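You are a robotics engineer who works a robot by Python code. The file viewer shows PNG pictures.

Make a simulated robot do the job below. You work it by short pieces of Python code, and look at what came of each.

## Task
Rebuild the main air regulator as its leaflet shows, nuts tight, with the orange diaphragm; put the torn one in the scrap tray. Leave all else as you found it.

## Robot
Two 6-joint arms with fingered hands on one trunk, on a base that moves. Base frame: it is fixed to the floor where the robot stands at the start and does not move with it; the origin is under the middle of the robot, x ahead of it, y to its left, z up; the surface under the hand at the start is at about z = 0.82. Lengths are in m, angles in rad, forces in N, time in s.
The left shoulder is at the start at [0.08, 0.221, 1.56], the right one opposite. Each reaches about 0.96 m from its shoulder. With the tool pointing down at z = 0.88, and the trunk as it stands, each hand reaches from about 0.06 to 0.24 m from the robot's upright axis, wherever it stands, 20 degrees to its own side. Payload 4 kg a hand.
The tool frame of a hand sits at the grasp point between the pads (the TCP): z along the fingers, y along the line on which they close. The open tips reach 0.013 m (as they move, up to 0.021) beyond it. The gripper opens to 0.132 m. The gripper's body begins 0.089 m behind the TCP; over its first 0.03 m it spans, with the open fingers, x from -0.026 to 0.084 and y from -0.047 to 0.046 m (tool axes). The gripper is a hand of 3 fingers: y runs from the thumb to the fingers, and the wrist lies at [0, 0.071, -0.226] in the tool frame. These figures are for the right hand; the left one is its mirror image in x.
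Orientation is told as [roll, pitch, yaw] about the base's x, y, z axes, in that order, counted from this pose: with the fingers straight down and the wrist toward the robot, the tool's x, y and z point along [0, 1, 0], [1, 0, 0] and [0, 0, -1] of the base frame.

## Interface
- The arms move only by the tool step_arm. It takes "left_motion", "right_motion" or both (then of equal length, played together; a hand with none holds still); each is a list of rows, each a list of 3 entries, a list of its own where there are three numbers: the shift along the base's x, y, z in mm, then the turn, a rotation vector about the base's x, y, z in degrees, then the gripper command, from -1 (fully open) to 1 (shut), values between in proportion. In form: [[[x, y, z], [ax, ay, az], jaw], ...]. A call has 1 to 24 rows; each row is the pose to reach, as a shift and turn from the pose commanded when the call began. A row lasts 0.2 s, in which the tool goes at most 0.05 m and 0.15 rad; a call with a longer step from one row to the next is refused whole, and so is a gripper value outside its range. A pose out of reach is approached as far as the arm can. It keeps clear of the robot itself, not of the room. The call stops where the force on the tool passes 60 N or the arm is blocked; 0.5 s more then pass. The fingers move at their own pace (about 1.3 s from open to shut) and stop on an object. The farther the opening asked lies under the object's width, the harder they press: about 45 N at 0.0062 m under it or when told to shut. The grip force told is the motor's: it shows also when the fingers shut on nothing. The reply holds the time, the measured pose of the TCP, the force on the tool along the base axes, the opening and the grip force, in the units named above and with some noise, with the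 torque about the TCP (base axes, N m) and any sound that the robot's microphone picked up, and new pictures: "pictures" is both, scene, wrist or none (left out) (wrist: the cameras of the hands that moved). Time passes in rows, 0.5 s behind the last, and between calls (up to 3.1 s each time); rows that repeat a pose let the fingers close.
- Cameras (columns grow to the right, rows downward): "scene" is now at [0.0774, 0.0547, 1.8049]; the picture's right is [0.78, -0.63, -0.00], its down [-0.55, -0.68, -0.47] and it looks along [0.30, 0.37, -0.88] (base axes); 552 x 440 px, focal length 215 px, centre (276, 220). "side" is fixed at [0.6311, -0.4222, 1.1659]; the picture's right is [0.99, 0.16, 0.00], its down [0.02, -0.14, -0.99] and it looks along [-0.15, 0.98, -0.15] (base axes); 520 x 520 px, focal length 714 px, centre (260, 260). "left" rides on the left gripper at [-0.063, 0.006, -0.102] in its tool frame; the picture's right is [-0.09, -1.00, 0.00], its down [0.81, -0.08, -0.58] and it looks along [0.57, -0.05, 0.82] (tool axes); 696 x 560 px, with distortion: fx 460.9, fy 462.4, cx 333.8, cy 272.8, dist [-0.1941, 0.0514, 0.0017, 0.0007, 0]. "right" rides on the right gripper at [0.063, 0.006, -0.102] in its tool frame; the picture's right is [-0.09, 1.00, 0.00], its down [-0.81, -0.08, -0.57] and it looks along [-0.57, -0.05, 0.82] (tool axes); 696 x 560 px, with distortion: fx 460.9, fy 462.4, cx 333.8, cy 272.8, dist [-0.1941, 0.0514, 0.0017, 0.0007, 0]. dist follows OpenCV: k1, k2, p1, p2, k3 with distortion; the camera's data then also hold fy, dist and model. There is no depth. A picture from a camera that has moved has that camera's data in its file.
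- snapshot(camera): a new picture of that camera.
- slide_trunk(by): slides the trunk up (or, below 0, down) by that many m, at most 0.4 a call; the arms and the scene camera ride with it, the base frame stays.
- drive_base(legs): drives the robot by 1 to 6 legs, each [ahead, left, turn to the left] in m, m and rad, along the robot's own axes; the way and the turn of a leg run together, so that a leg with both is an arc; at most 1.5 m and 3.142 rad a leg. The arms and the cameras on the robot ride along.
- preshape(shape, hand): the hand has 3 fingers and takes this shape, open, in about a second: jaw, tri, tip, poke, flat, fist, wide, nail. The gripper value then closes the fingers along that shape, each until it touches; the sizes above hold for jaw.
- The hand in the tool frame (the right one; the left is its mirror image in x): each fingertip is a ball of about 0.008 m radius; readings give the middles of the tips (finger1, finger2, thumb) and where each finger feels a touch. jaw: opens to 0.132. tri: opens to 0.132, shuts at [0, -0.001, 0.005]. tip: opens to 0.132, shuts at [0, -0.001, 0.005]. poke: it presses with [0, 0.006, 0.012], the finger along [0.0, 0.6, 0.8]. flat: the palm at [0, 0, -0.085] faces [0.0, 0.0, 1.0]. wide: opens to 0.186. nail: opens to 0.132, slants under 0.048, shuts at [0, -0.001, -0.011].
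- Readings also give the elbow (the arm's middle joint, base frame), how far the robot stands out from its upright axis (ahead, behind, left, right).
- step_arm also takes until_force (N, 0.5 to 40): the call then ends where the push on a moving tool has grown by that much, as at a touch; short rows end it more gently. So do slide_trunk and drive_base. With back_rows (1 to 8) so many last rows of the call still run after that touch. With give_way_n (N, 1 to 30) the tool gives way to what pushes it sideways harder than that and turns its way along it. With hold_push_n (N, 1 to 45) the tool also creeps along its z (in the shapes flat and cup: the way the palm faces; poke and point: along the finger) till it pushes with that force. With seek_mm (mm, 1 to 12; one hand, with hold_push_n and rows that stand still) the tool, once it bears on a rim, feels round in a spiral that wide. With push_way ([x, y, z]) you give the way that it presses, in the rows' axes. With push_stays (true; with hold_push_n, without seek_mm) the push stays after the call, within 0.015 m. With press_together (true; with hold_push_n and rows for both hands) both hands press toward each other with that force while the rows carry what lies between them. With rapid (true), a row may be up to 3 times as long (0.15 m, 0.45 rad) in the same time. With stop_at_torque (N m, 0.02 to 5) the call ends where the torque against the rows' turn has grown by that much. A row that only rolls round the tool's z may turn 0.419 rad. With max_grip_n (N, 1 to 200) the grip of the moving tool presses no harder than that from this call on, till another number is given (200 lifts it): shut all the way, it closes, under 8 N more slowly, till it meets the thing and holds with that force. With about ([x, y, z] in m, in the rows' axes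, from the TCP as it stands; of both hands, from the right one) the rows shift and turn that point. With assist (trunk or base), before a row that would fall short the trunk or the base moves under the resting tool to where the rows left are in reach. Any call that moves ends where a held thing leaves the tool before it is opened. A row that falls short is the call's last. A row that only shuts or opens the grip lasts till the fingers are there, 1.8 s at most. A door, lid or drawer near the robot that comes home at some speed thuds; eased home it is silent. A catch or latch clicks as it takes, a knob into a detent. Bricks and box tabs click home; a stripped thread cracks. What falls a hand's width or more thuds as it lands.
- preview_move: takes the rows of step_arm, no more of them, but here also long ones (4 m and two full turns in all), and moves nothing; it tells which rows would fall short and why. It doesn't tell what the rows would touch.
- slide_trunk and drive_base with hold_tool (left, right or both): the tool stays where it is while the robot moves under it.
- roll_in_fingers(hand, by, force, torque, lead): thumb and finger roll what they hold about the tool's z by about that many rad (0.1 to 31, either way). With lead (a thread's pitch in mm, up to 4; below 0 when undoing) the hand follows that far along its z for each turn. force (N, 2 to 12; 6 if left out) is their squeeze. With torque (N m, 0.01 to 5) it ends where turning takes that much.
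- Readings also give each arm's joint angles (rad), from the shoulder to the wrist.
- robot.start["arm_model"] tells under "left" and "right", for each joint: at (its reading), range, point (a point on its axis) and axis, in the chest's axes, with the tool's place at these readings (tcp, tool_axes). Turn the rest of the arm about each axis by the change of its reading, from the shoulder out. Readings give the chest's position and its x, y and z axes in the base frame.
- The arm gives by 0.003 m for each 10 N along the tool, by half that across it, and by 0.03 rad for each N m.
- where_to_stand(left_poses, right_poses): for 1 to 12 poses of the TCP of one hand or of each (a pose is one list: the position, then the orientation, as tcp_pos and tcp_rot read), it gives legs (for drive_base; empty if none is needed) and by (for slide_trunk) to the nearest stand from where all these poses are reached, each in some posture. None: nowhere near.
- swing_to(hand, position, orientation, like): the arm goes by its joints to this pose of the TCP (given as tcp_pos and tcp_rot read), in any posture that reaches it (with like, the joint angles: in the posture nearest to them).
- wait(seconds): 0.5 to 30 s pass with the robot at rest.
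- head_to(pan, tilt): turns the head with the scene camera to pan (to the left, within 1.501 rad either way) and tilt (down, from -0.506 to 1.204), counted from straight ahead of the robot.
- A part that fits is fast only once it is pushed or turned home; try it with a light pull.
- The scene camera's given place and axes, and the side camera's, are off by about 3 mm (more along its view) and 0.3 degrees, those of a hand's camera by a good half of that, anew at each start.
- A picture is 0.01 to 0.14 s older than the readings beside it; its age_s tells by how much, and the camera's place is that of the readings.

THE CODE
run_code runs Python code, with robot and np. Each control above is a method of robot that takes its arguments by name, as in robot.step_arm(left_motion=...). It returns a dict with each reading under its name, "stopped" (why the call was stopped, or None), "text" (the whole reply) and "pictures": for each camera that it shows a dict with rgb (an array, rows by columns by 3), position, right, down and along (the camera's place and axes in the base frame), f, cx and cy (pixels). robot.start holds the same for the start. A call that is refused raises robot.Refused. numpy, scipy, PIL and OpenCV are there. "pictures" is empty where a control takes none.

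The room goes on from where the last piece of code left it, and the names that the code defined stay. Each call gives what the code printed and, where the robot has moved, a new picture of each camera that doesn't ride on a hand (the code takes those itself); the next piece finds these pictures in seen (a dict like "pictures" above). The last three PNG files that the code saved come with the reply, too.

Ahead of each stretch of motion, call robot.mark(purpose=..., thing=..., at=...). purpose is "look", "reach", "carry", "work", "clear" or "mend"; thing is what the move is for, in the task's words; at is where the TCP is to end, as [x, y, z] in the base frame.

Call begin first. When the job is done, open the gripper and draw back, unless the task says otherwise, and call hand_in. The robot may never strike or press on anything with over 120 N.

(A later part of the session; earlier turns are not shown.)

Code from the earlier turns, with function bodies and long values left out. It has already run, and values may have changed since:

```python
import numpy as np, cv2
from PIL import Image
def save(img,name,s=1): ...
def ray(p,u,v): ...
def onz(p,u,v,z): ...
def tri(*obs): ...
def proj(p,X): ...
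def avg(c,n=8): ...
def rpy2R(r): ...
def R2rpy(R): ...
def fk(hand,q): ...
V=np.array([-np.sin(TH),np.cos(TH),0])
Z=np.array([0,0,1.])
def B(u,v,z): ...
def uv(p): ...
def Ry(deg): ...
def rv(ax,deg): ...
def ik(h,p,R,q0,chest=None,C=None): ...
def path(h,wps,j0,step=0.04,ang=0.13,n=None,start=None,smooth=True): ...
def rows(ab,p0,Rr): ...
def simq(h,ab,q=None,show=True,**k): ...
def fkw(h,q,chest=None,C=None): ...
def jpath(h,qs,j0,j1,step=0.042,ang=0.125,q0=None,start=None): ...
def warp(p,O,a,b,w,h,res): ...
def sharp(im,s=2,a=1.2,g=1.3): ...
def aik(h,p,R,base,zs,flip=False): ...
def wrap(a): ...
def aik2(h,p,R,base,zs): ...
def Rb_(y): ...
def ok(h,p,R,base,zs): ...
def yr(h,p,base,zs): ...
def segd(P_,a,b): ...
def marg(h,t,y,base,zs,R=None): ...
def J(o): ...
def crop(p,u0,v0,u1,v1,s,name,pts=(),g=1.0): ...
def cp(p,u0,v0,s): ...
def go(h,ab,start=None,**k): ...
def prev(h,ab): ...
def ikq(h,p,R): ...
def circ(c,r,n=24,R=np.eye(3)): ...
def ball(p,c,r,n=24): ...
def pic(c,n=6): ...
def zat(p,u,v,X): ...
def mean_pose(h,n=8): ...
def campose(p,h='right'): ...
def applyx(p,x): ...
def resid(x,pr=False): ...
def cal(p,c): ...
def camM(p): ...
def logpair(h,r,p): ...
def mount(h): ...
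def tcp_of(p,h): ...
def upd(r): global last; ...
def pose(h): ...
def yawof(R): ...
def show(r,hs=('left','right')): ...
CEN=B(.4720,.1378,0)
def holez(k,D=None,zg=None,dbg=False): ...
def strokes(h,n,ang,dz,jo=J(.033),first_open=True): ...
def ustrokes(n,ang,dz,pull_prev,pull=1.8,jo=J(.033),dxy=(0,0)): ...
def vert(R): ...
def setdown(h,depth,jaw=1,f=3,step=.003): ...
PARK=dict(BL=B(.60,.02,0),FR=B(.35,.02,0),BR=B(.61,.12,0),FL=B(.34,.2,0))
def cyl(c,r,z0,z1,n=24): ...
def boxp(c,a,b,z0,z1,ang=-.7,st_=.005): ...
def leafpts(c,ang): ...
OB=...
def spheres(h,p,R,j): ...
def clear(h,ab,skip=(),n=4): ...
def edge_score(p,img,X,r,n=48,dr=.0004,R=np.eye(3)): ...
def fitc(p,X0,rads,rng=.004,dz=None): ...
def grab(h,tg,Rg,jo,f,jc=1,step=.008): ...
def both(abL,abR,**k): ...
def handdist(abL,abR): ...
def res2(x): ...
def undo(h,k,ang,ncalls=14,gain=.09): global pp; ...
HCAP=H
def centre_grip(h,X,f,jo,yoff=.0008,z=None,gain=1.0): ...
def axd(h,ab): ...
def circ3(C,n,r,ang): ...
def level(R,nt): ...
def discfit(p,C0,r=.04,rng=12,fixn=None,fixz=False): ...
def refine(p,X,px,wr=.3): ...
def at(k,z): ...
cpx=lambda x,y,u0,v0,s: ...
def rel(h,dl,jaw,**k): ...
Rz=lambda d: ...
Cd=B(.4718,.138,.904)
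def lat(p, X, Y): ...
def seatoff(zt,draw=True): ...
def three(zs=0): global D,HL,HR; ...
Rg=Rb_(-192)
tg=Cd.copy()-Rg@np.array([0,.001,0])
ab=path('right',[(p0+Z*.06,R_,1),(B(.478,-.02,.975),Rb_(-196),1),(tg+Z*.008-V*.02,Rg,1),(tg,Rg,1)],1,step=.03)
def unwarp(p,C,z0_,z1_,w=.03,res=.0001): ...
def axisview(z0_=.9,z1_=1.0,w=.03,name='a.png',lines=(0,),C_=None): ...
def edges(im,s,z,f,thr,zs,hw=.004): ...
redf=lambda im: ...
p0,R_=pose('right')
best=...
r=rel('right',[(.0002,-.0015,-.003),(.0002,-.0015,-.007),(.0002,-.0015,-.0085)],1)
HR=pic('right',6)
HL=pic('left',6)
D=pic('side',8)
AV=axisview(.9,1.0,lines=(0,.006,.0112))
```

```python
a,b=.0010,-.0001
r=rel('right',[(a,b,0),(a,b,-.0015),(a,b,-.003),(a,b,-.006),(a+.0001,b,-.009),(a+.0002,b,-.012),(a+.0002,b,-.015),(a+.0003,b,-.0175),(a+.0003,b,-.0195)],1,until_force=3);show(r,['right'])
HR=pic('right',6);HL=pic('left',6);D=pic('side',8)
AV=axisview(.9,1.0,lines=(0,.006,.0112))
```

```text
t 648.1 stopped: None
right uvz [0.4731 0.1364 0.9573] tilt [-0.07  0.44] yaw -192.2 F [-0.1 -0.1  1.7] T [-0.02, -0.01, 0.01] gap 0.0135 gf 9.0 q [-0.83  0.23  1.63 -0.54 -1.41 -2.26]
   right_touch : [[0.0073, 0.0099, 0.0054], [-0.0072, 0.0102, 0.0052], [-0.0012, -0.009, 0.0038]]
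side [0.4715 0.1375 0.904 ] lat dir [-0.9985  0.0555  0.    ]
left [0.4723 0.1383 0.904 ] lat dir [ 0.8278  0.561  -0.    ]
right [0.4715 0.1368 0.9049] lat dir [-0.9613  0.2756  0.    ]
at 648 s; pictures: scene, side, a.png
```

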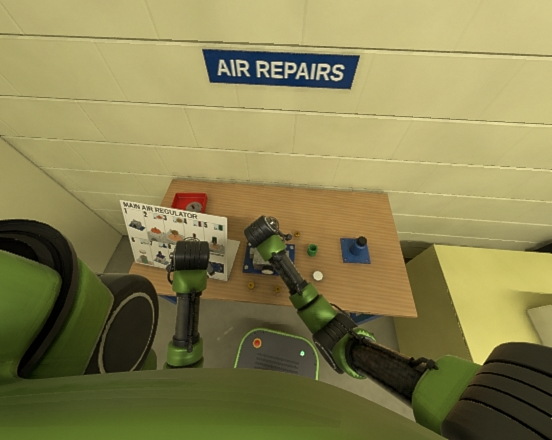

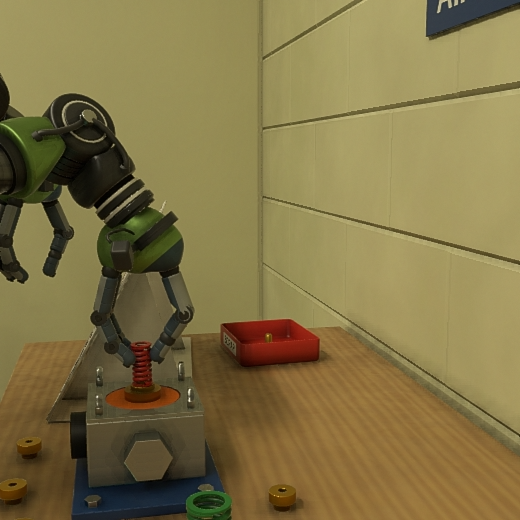

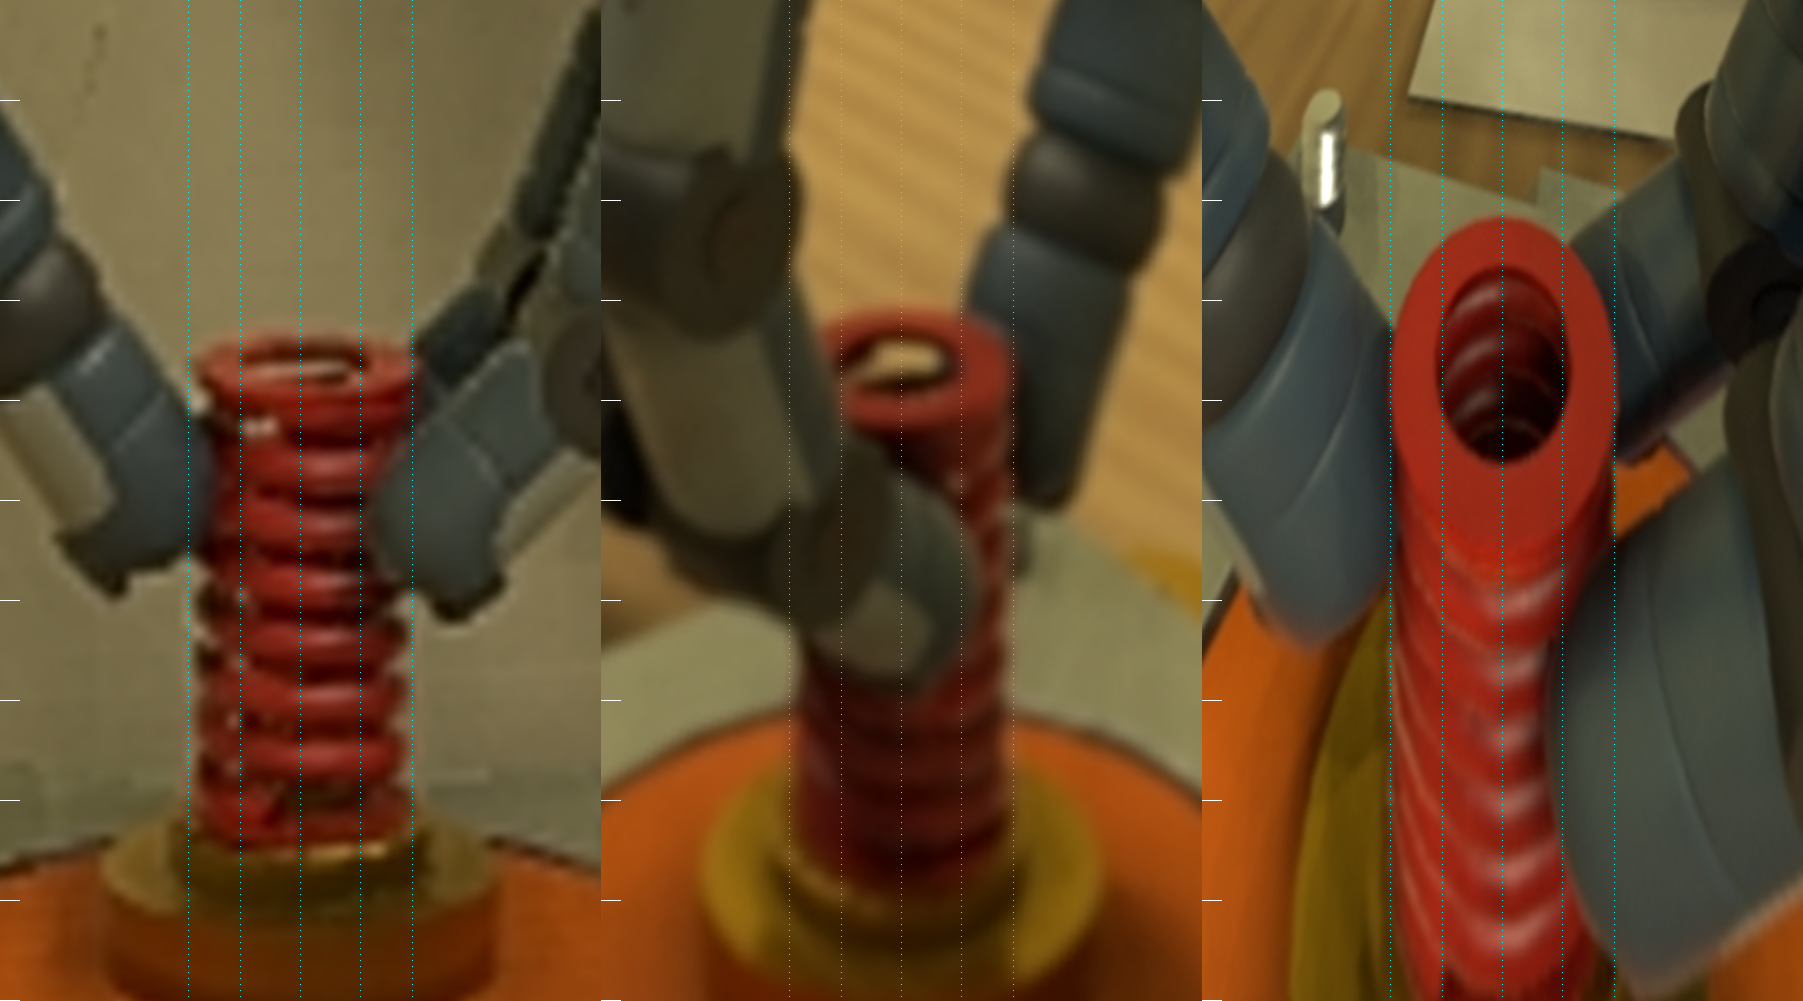

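```python
pR,RR=pose('right');jo=J(.04)
robot.mark(purpose='clear',thing='red inner spring',at=(pR+Z*.036).tolist())
r=go('right',[(pR,RR,jo),(pR+Z*.014,RR,jo),(pR+Z*.036,RR,jo)]);show(r,['right'])
assert not r.get('right_touch') or all(t is None for t in r['right_touch'])
D=pic('side',8);DRe=D
OB.pop('red')
tg=PARK['green'].copy();tg[2]=.895;j2=J(.058)
robot.mark(purpose='reach',thing='green outer spring',at=(tg-Z*.032).tolist())
abR=path('right',[(B(.483,.07,.995),Rb_(-195),J(.046)),(tg+Z*.03+V*.008,Rb_(-200),j2),(tg,Rb_(-200),j2)],jo,step=.04)
print(clear('right',abR,skip=('new',)))
r=go('right',abR);show(r,['right'])
HR=pic('right',6);HL=pic('left',6)
X,sc=fitc(HR,PARK['green'],[.0197,.014]);print(uv(X),sc)
crop(HR,180,20,520,340,3,'a.png',[circ(X,.0197,20),circ(X,.014,16),circ(X-Z*.05,.0197,20)])
crop(D,95,310,195,420,8,'b.png');
```

```text
t 650.1 stopped: None
right uvz [0.472  0.1362 0.9882] tilt [-0.09  0.35] yaw -192.2 F [-0.2 -0.3  0.5] T [0.02, 0.03, -0.01] gap 0.0397 gf 0.0 q [-0.83  0.24  1.7  -0.53 -1.49 -2.3 ]
[(0.018, 'green', 'tip', 7), (0.056, 'studs', 'tip', 1), (0.07, 'body', 'k2', 7), (0.071, 'cap', 'tip', 7)]
t 652.3 stopped: None
right uvz [ 0.5174 -0.0497  0.8981] tilt [ 0.12 -0.13] yaw -200.1 F [-0.4  1.   0.1] T [0.01, 0.02, 0.01] gap 0.0576 gf 0.0 q [-0.42  0.09  1.63 -0.44 -1.17 -2.43]
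[ 0.5152 -0.05    0.8703] 11.038270345927417
at 652 s; pictures: scene, side, a.png, b.png
```

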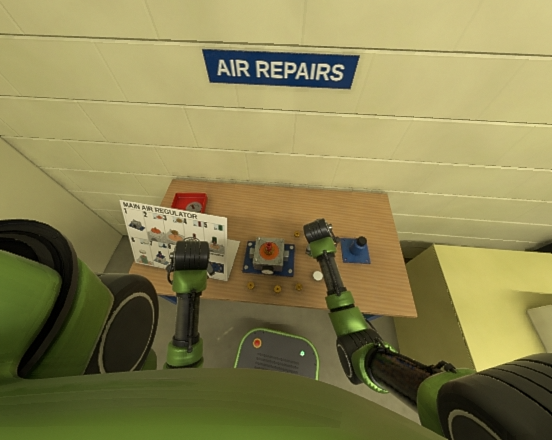

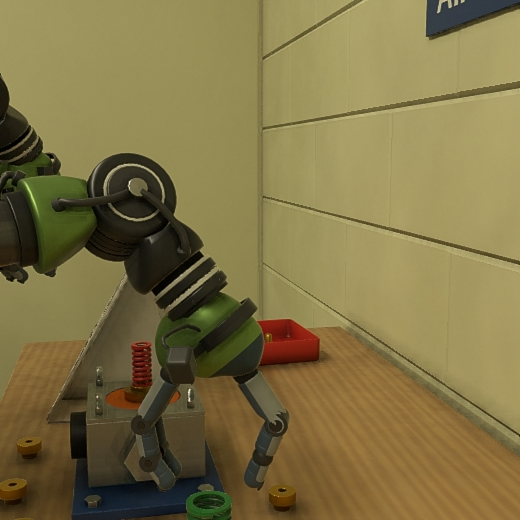

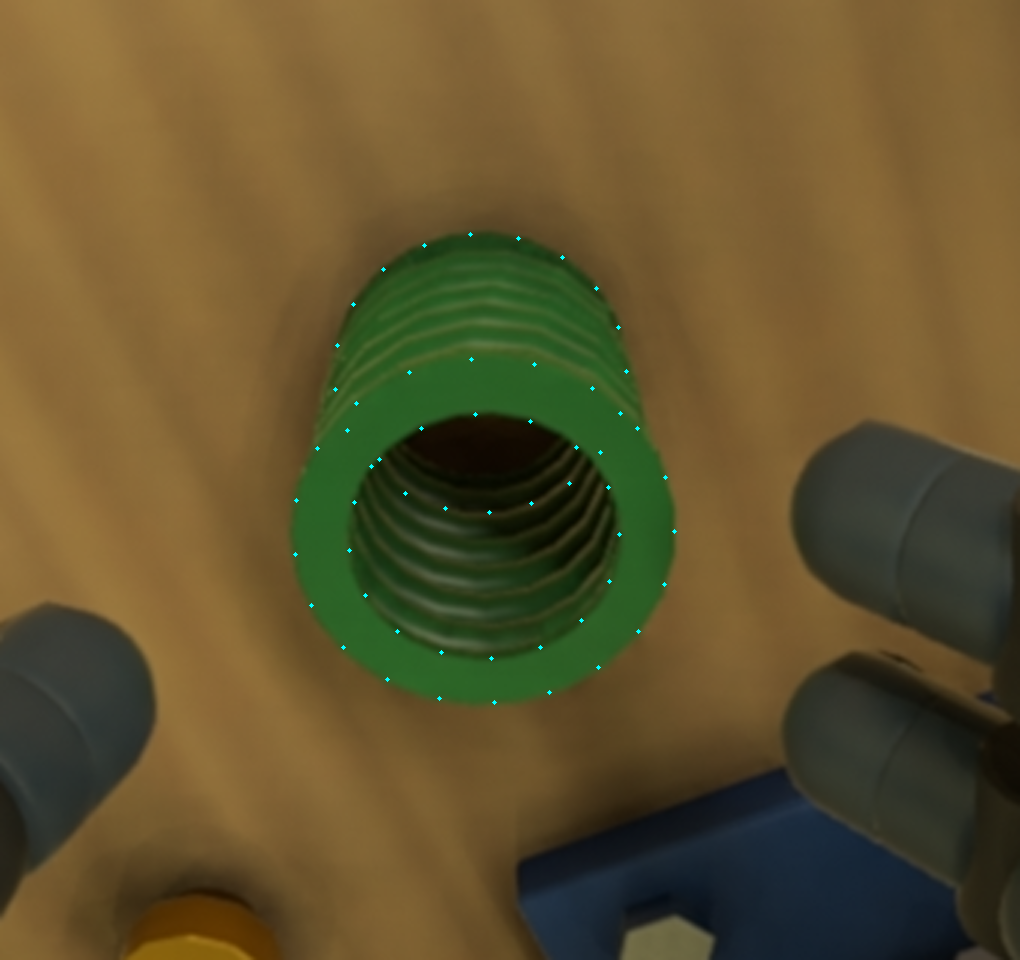

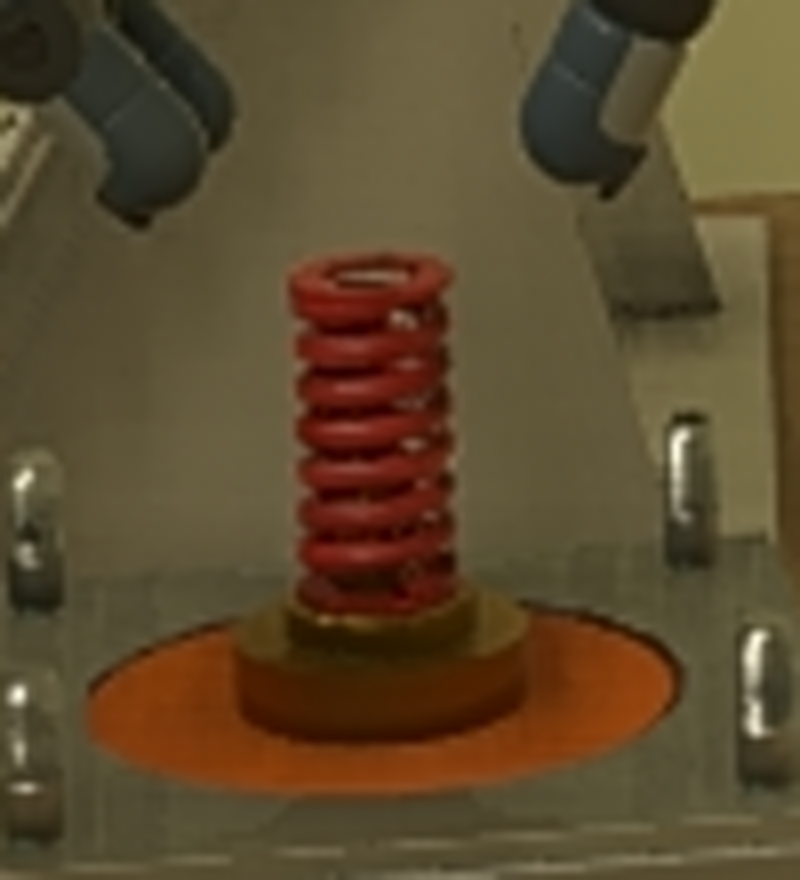

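```python
OB['stack']=cyl(CEN,.02,.904,.964)
p0,R_=pose('right');Rg=Rb_(-200);t=X-.001*Rg[:,1];t[2]=.860
r=go('right',path('right',[(t+Z*.015,Rg,J(.054)),(t,Rg,J(.05))],j2,n=4));show(r,['right'])
HR=pic('right',6);p0,R_=pose('right')
X,sc=fitc(HR,X,[.0199,.0139]);e=R_.T@(X-p0);print(uv(X),sc,e)
if abs(e[0])<.003 and abs(e[1]-.001)<.003:
    r=centre_grip('right',X,10,J(.05),yoff=.001);show(r,['right']);print(r['right_fingertips'])
HR=pic('right',6);p0,R_=pose('right');HGg0=HR;PGg0=(p0,R_)
X,sc=fitc(HR,X,[.0199,.0139]);print(uv(X),sc,R_.T@(X-p0))
crop(HR,180,40,520,400,3,'a.png',[circ(X,.0199,20),circ(X,.0139,16),circ(X-Z*.05,.0199,20)]);
```

```text
t 654.0 stopped: None
right uvz [ 0.5174 -0.05    0.8583] tilt [0.02 0.01] yaw -200.1 F [-0.4 -0.   0.1] T [0.0, -0.03, -0.02] gap 0.0504 gf 0.0 q [-0.42  0.09  1.52 -0.46 -1.07 -2.38]
[ 0.5156 -0.0497  0.8703] 11.12618431305767 [ 0.0004  0.0017 -0.012 ]
t 655.7 stopped: None
right uvz [ 0.517  -0.0487  0.8591] tilt [-0.03 -0.07] yaw -200.1 F [-0.2 -0.7 -0.5] T [0.0, 0.01, 0.01] gap 0.0324 gf 9.8 q [-0.42  0.09  1.52 -0.46 -1.07 -2.38]
   left_mean force : [-0.07, 0.01, 0.17]
   right_mean force : [0.16, -0.03, 0.08]
   right_touch : [[0.009, 0.019, 0.0044], [-0.0103, 0.0191, 0.0051], [-0.0007, -0.0179, 0.0037]]
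[[0.0117, 0.0242, 0.0058], [-0.0123, 0.0253, 0.005], [0.0007, -0.0241, 0.003]]
[ 0.5148 -0.0487  0.8703] 10.456071048100323 [ 0.0008  0.002  -0.0112]
at 656 s; pictures: scene, side, a.png
```

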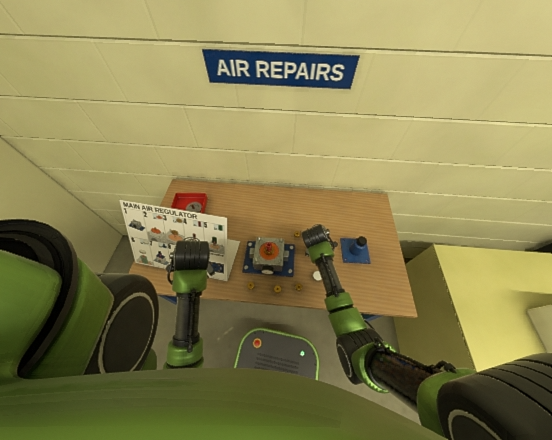

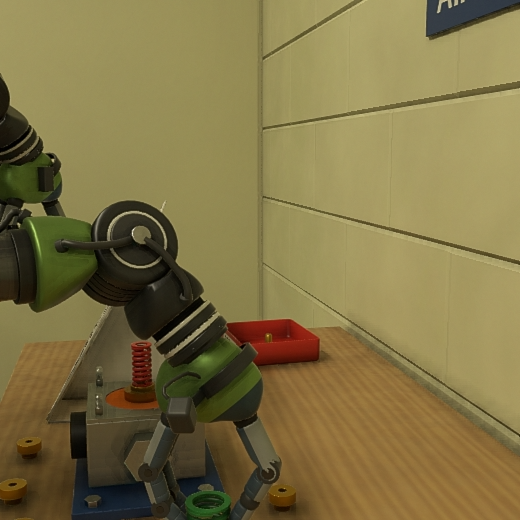

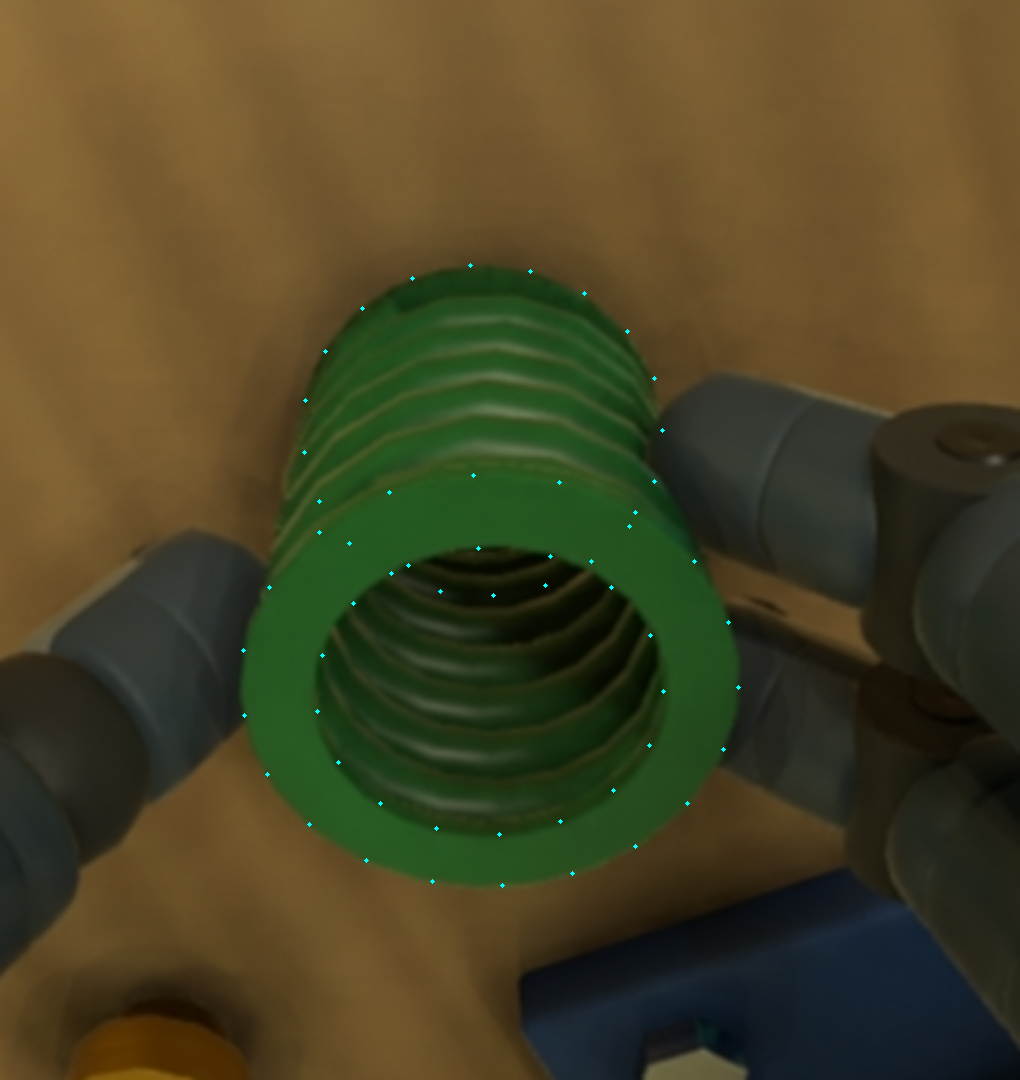

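```python
p0,R_=pose('right');Rg=Rb_(-192);OB.pop('green')
tg=B(.4715,.1376,0)-Rg@np.array([0.0005,.0015,0]);tg[2]=1.008
ab=path('right',[(p0+Z*.055,R_,1),(B(.502,.02,1.0),Rb_(-197),1),(tg+Z*.011-V*.025,Rg,1),(tg,Rg,1)],1,step=.03)
print(len(ab),clear('right',ab,skip=('new',)));assert prev('right',ab)
for p,R,j in ab: print(uv(p),end=' ')
robot.mark(purpose='carry',thing='green outer spring',at=B(.472,.138,.953).tolist())
r=go('right',ab);show(r,['right'])
HR=pic('right',6);HL=pic('left',6);D=pic('side',8)
AV=axisview(.91,1.03,lines=(0,.0112,.0199))
grf=lambda im:(im[...,1]-im[...,0])/(im[...,0]+im[...,1]+1)
for nm in ('side','left'):
    im,s,z,n,C=AV[nm];print(nm,edges(im,s,z,grf,.15,[.972,.98,.99,1.015]),edges(im,s,z,redf,.33,[.95,.96]))
```

```text
12 [(0.031, 'stack', 'tip', 11), (0.062, 'body', 'tip', 0), (0.068, 'cap', 'k2', 0), (0.079, 'studs', 'tip', 8)]
12 every row is in reach
[ 0.517  -0.0487  0.8732] [ 0.517  -0.0487  0.9001] [ 0.5167 -0.0474  0.9245] [ 0.5145 -0.0364  0.9494] [ 0.5107 -0.0177  0.9727] [0.5058 0.0042 0.9913] [0.5005 0.0252 1.002 ] [0.4922 0.0486 1.0095] [0.4825 0.0748 1.0153] [0.4749 0.101  1.0186] [0.4726 0.1256 1.0151] [0.4731 0.1378 1.008 ] t 658.7 stopped: None
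right uvz [0.4732 0.1377 1.0087] tilt [-0.24 -0.01] yaw -191.9 F [ 0.2  0.9 -0.8] T [0.01, 0.0, 0.01] gap 0.0317 gf 10.4 q [-0.83  0.26  1.74 -0.53 -1.53 -2.34]
   right_touch : [[0.009, 0.0191, 0.005], [-0.0101, 0.0191, 0.0053], [-0.0007, -0.0174, 0.0039]]
side [0.4714 0.1376 0.904 ] lat dir [-0.9985  0.0555  0.    ]
left [0.4715 0.1372 0.904 ] lat dir [ 0.8281  0.5605 -0.    ]
right [0.4716 0.1368 0.9044] lat dir [-0.9612  0.2758  0.    ]
side [(0.972, np.float64(-17.4), np.float64(19.1), np.float64(0.85)), (0.98, np.float64(-17.0), np.float64(18.8), np.float64(0.9)), (0.99, np.float64(-17.4), np.float64(19.4), np.float64(1.0)), (1.015, np.float64(-17.2), np.float64(21.7), np.float64(2.25))] [(0.95, np.float64(-9.5), np.float64(10.1), np.float64(0.3)), (0.96, np.float64(-9.6), np.float64(10.3), np.float64(0.35))]
left [(0.972, np.float64(-18.6), np.float64(17.5), np.float64(-0.55)), (0.98, np.float64(-18.0), np.float64(17.5), np.float64(-0.25)), (0.99, np.float64(-0.3), np.float64(17.5), np.float64(8.6)), (1.015, np.float64(-11.0), np.float64(7.5), np.float64(-1.75))] [(0.95, np.float64(-10.4), np.float64(9.8), np.float64(-0.3)), (0.96, np.float64(-9.7), np.float64(9.3), np.float64(-0.2))]
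at 659 s; pictures: scene, side, a.png
```

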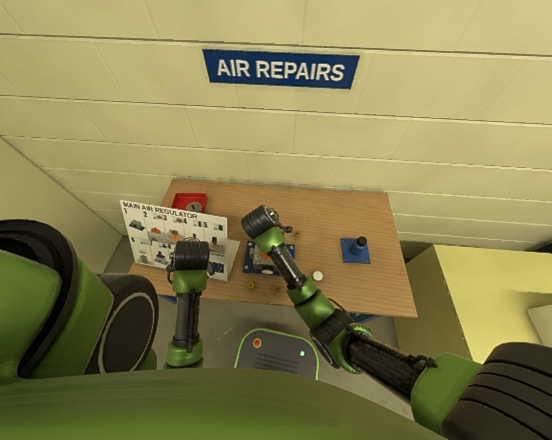

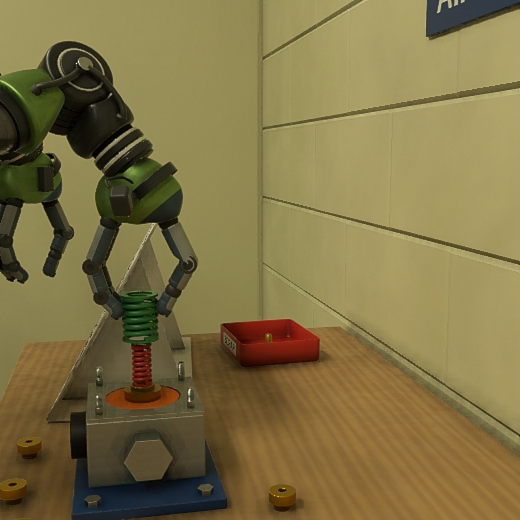

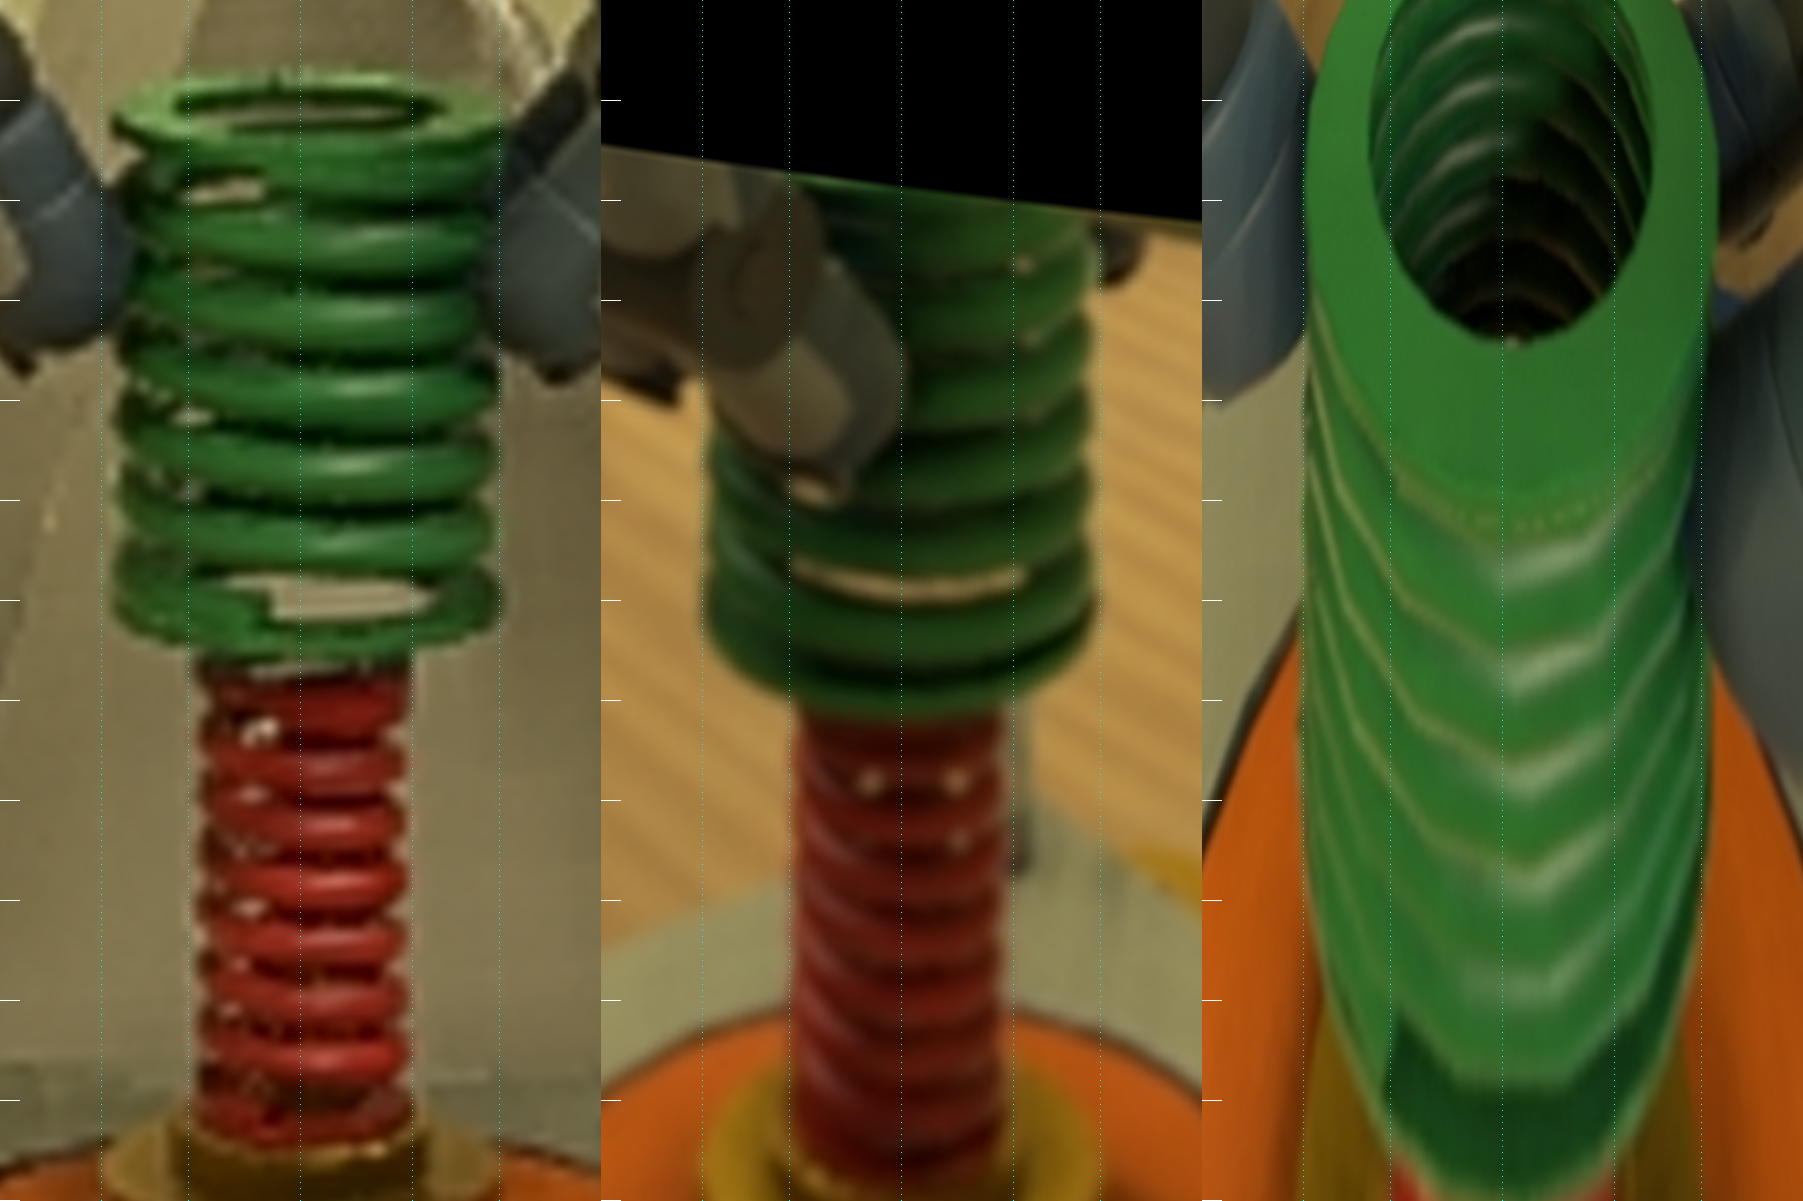

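```python
a,b=.0004,0
r=rel('right',[(a,b,-z) for z in (.003,.008,.013,.018,.023,.028,.033,.038,.043,.047,.050,.052,.054,.056)],1,until_force=3);show(r,['right'])
HR=pic('right',6);HL=pic('left',6);D=pic('side',8)
AV=axisview(.89,.99,lines=(0,.0112,.0199))
```

```text
t 661.9 stopped: None
right uvz [0.4736 0.1385 0.9515] tilt [-0.26  0.16] yaw -191.9 F [0.4 0.4 1.4] T [0.0, 0.03, 0.0] gap 0.0322 gf 9.8 q [-0.83  0.23  1.62 -0.54 -1.4  -2.26]
   right_touch : [[0.0087, 0.0178, 0.0049], [-0.0102, 0.0185, 0.0053], [-0.0009, -0.0183, 0.0039]]
side [0.4715 0.1374 0.904 ] lat dir [-0.9985  0.0556  0.    ]
left [0.4716 0.1371 0.904 ] lat dir [ 0.8284  0.5602 -0.    ]
right [0.4716 0.1381 0.9029] lat dir [-0.9642  0.2653  0.    ]
at 662 s; pictures: scene, side, a.png
```

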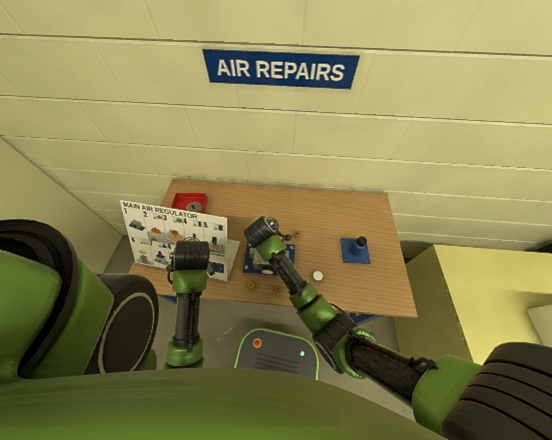

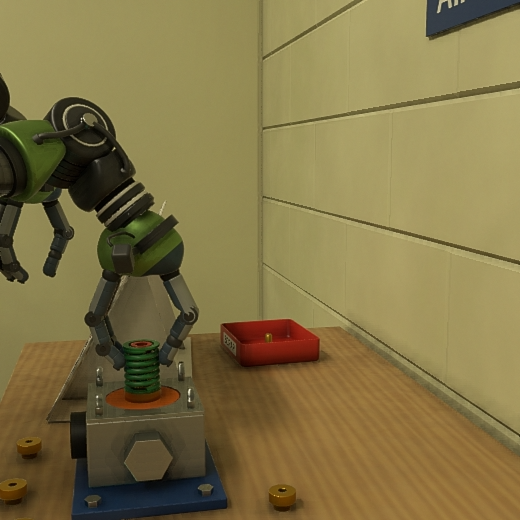

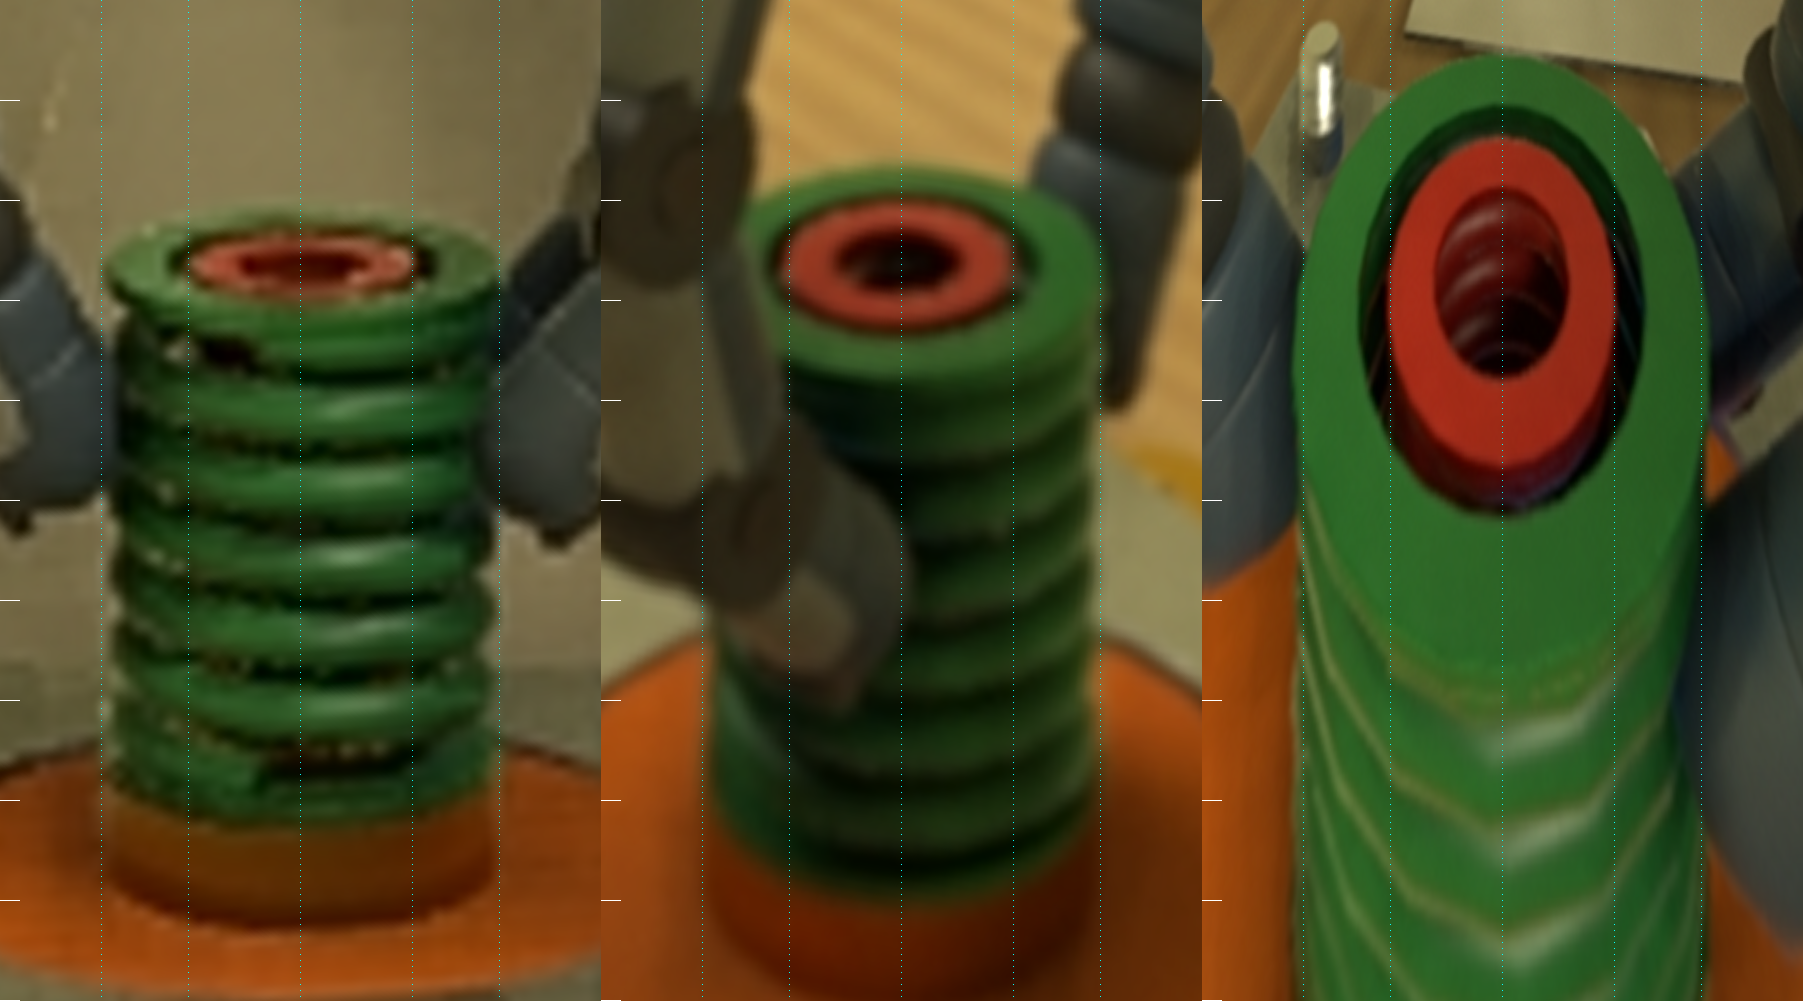

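```python
pR,RR=pose('right');jo=J(.054)
robot.mark(purpose='clear',thing='green outer spring',at=(pR+Z*.04).tolist())
r=go('right',[(pR,RR,jo),(pR+Z*.015,RR,jo),(pR+Z*.04,RR,jo)]);show(r,['right'])
assert not r.get('right_touch') or all(t is None for t in r['right_touch'])
D=pic('side',8);DGe=D
tg=PARK['cap'].copy();tg[2]=.865
robot.mark(purpose='reach',thing='white cap',at=(tg-Z*.027).tolist())
abR=path('right',[(B(.452,.06,.99),Rb_(-195),jo),(tg+Z*.035+V*.008,Rb_(-200),jo),(tg,Rb_(-200),jo)],jo,step=.04)
print(clear('right',abR,skip=('new',)));assert prev('right',abR)
r=go('right',abR);show(r,['right'])
HR=pic('right',6)
X,sc=fitc(HR,PARK['cap'],[.0195]);print(uv(X),sc)
crop(HR,180,20,520,340,3,'a.png',[circ(X,.0195,20),circ(X-Z*.009,.0195,20)])
crop(D,95,310,195,420,8,'b.png');
```

```text
t 664.6 stopped: None
right uvz [0.473  0.1363 0.9918] tilt [-0.15  0.14] yaw -191.8 F [-0.1 -0.4  0.5] T [0.02, 0.0, 0.0] gap 0.0535 gf 0.0 q [-0.83  0.25  1.71 -0.53 -1.49 -2.32]
[(0.019, 'cap', 'tip', 8), (0.019, 'stack', 'tip', 0), (0.041, 'nFR', 'tip', 8), (0.051, 'studs', 'tip', 1)]
9 every row is in reach
t 667.4 stopped: None
right uvz [ 0.4025 -0.073   0.8644] tilt [ 0.33 -0.04] yaw -200.0 F [ 0.7 -0.5 -0.1] T [0.02, 0.0, 0.01] gap 0.0535 gf 0.1 q [-0.46 -0.22  1.86 -0.48 -1.1  -2.35]
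[ 0.4039 -0.0727  0.837 ] 9.697209157235541
at 667 s; pictures: scene, side, a.png, b.png
```

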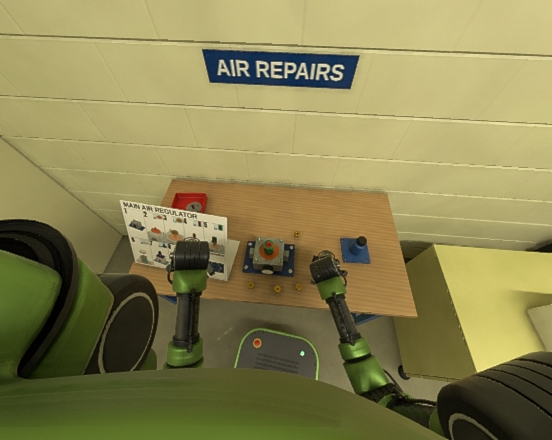

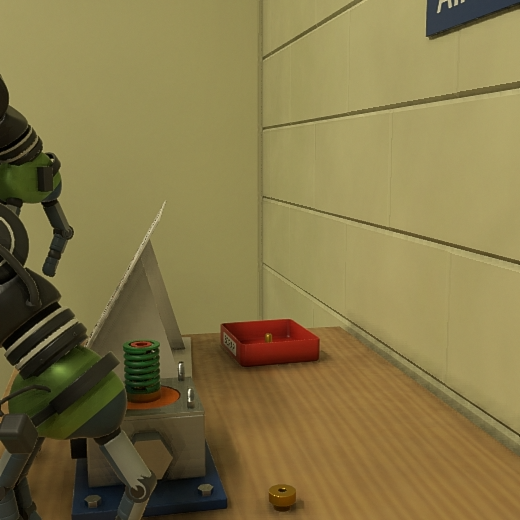

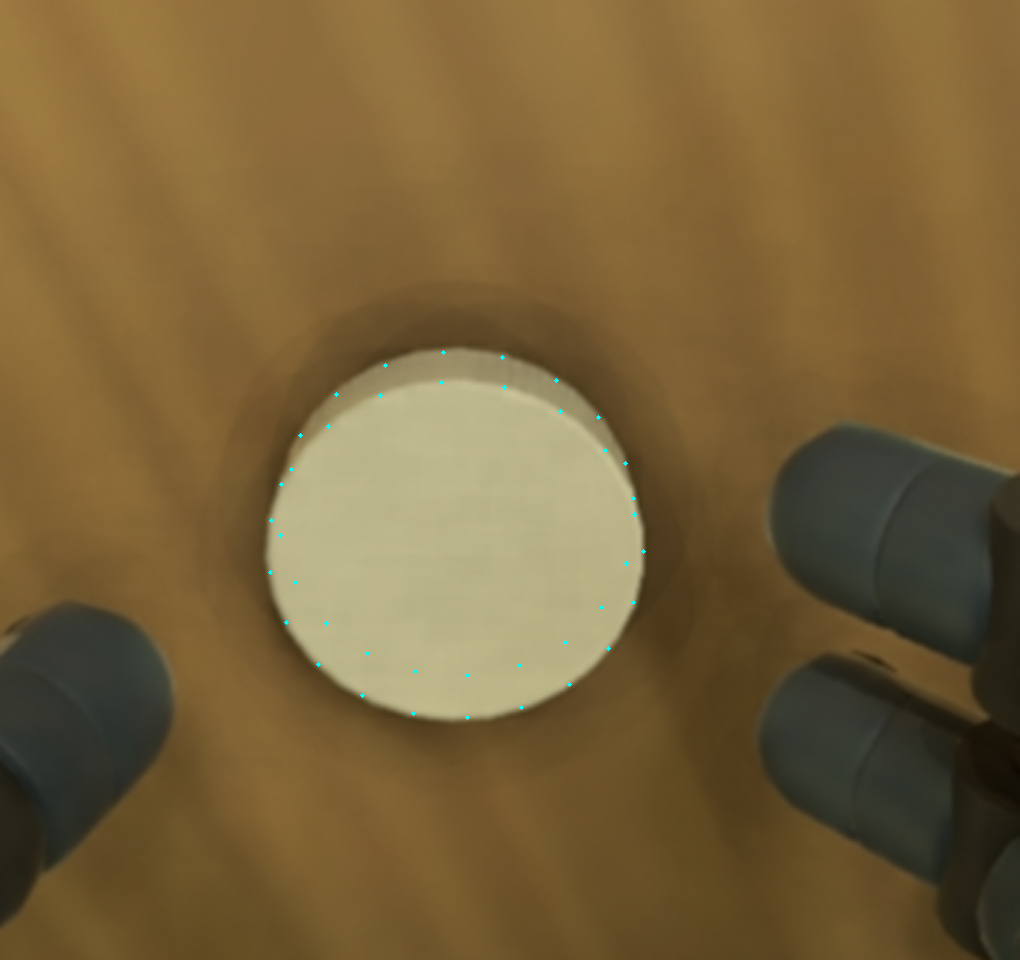

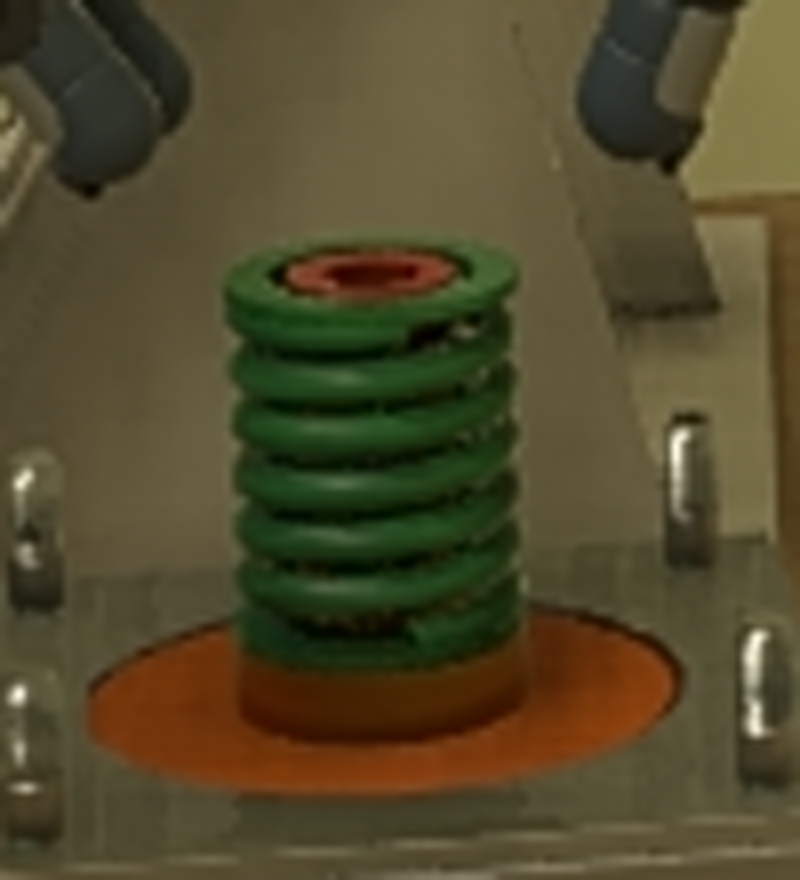

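```python
p0,R_=pose('right');Rg=Rb_(-200);t=X-.001*Rg[:,1];t[2]=.8395
r=go('right',path('right',[(t+Z*.012,Rg,J(.052)),(t,Rg,J(.049))],jo,n=4));show(r,['right'])
HR=pic('right',6);p0,R_=pose('right')
def fitz(p,X0,rads,zr=.004,dz=None,rng=.0025,st=.0004):
    return max((fitc(p,X0+Z*z,rads,rng=rng,dz=dz) for z in np.arange(-zr,zr+1e-9,st)),key=lambda a:a[1])
X,sc=fitz(HR,X,[.0197,.0197],dz=[0,-.009]);e=R_.T@(X-p0);print(uv(X),sc,e)
Xc,sc=fitz(HCAP,PARK['cap'],[.0197,.0197],dz=[0,-.009],rng=.004);pc,Rc=tcp_of(HCAP,'right');print(uv(Xc),sc,Rc.T@(Xc-pc))
Image.fromarray(np.hstack([crop(HR,200,100,500,380,3,None,[circ(X,.0197,20)]),crop(HCAP,200,100,500,380,3,None,[circ(Xc,.0197,20)])])).save('a.png')
```

```text
t 668.6 stopped: None
right uvz [ 0.4052 -0.0708  0.8397] tilt [-0.29  0.06] yaw -200.0 F [-1.1  0.4 -0.3] T [0.05, -0.02, 0.0] gap 0.0494 gf 0.1 q [-0.46 -0.2   1.77 -0.48 -1.05 -2.33]
[ 0.4044 -0.0711  0.8374] 15.179815289604036 [0.0006 0.0007 0.0023]
[ 0.4038 -0.0738  0.837 ] 13.92240117030057 [-0.0016  0.0013  0.0008]
at 669 s; pictures: scene, side, a.png
```

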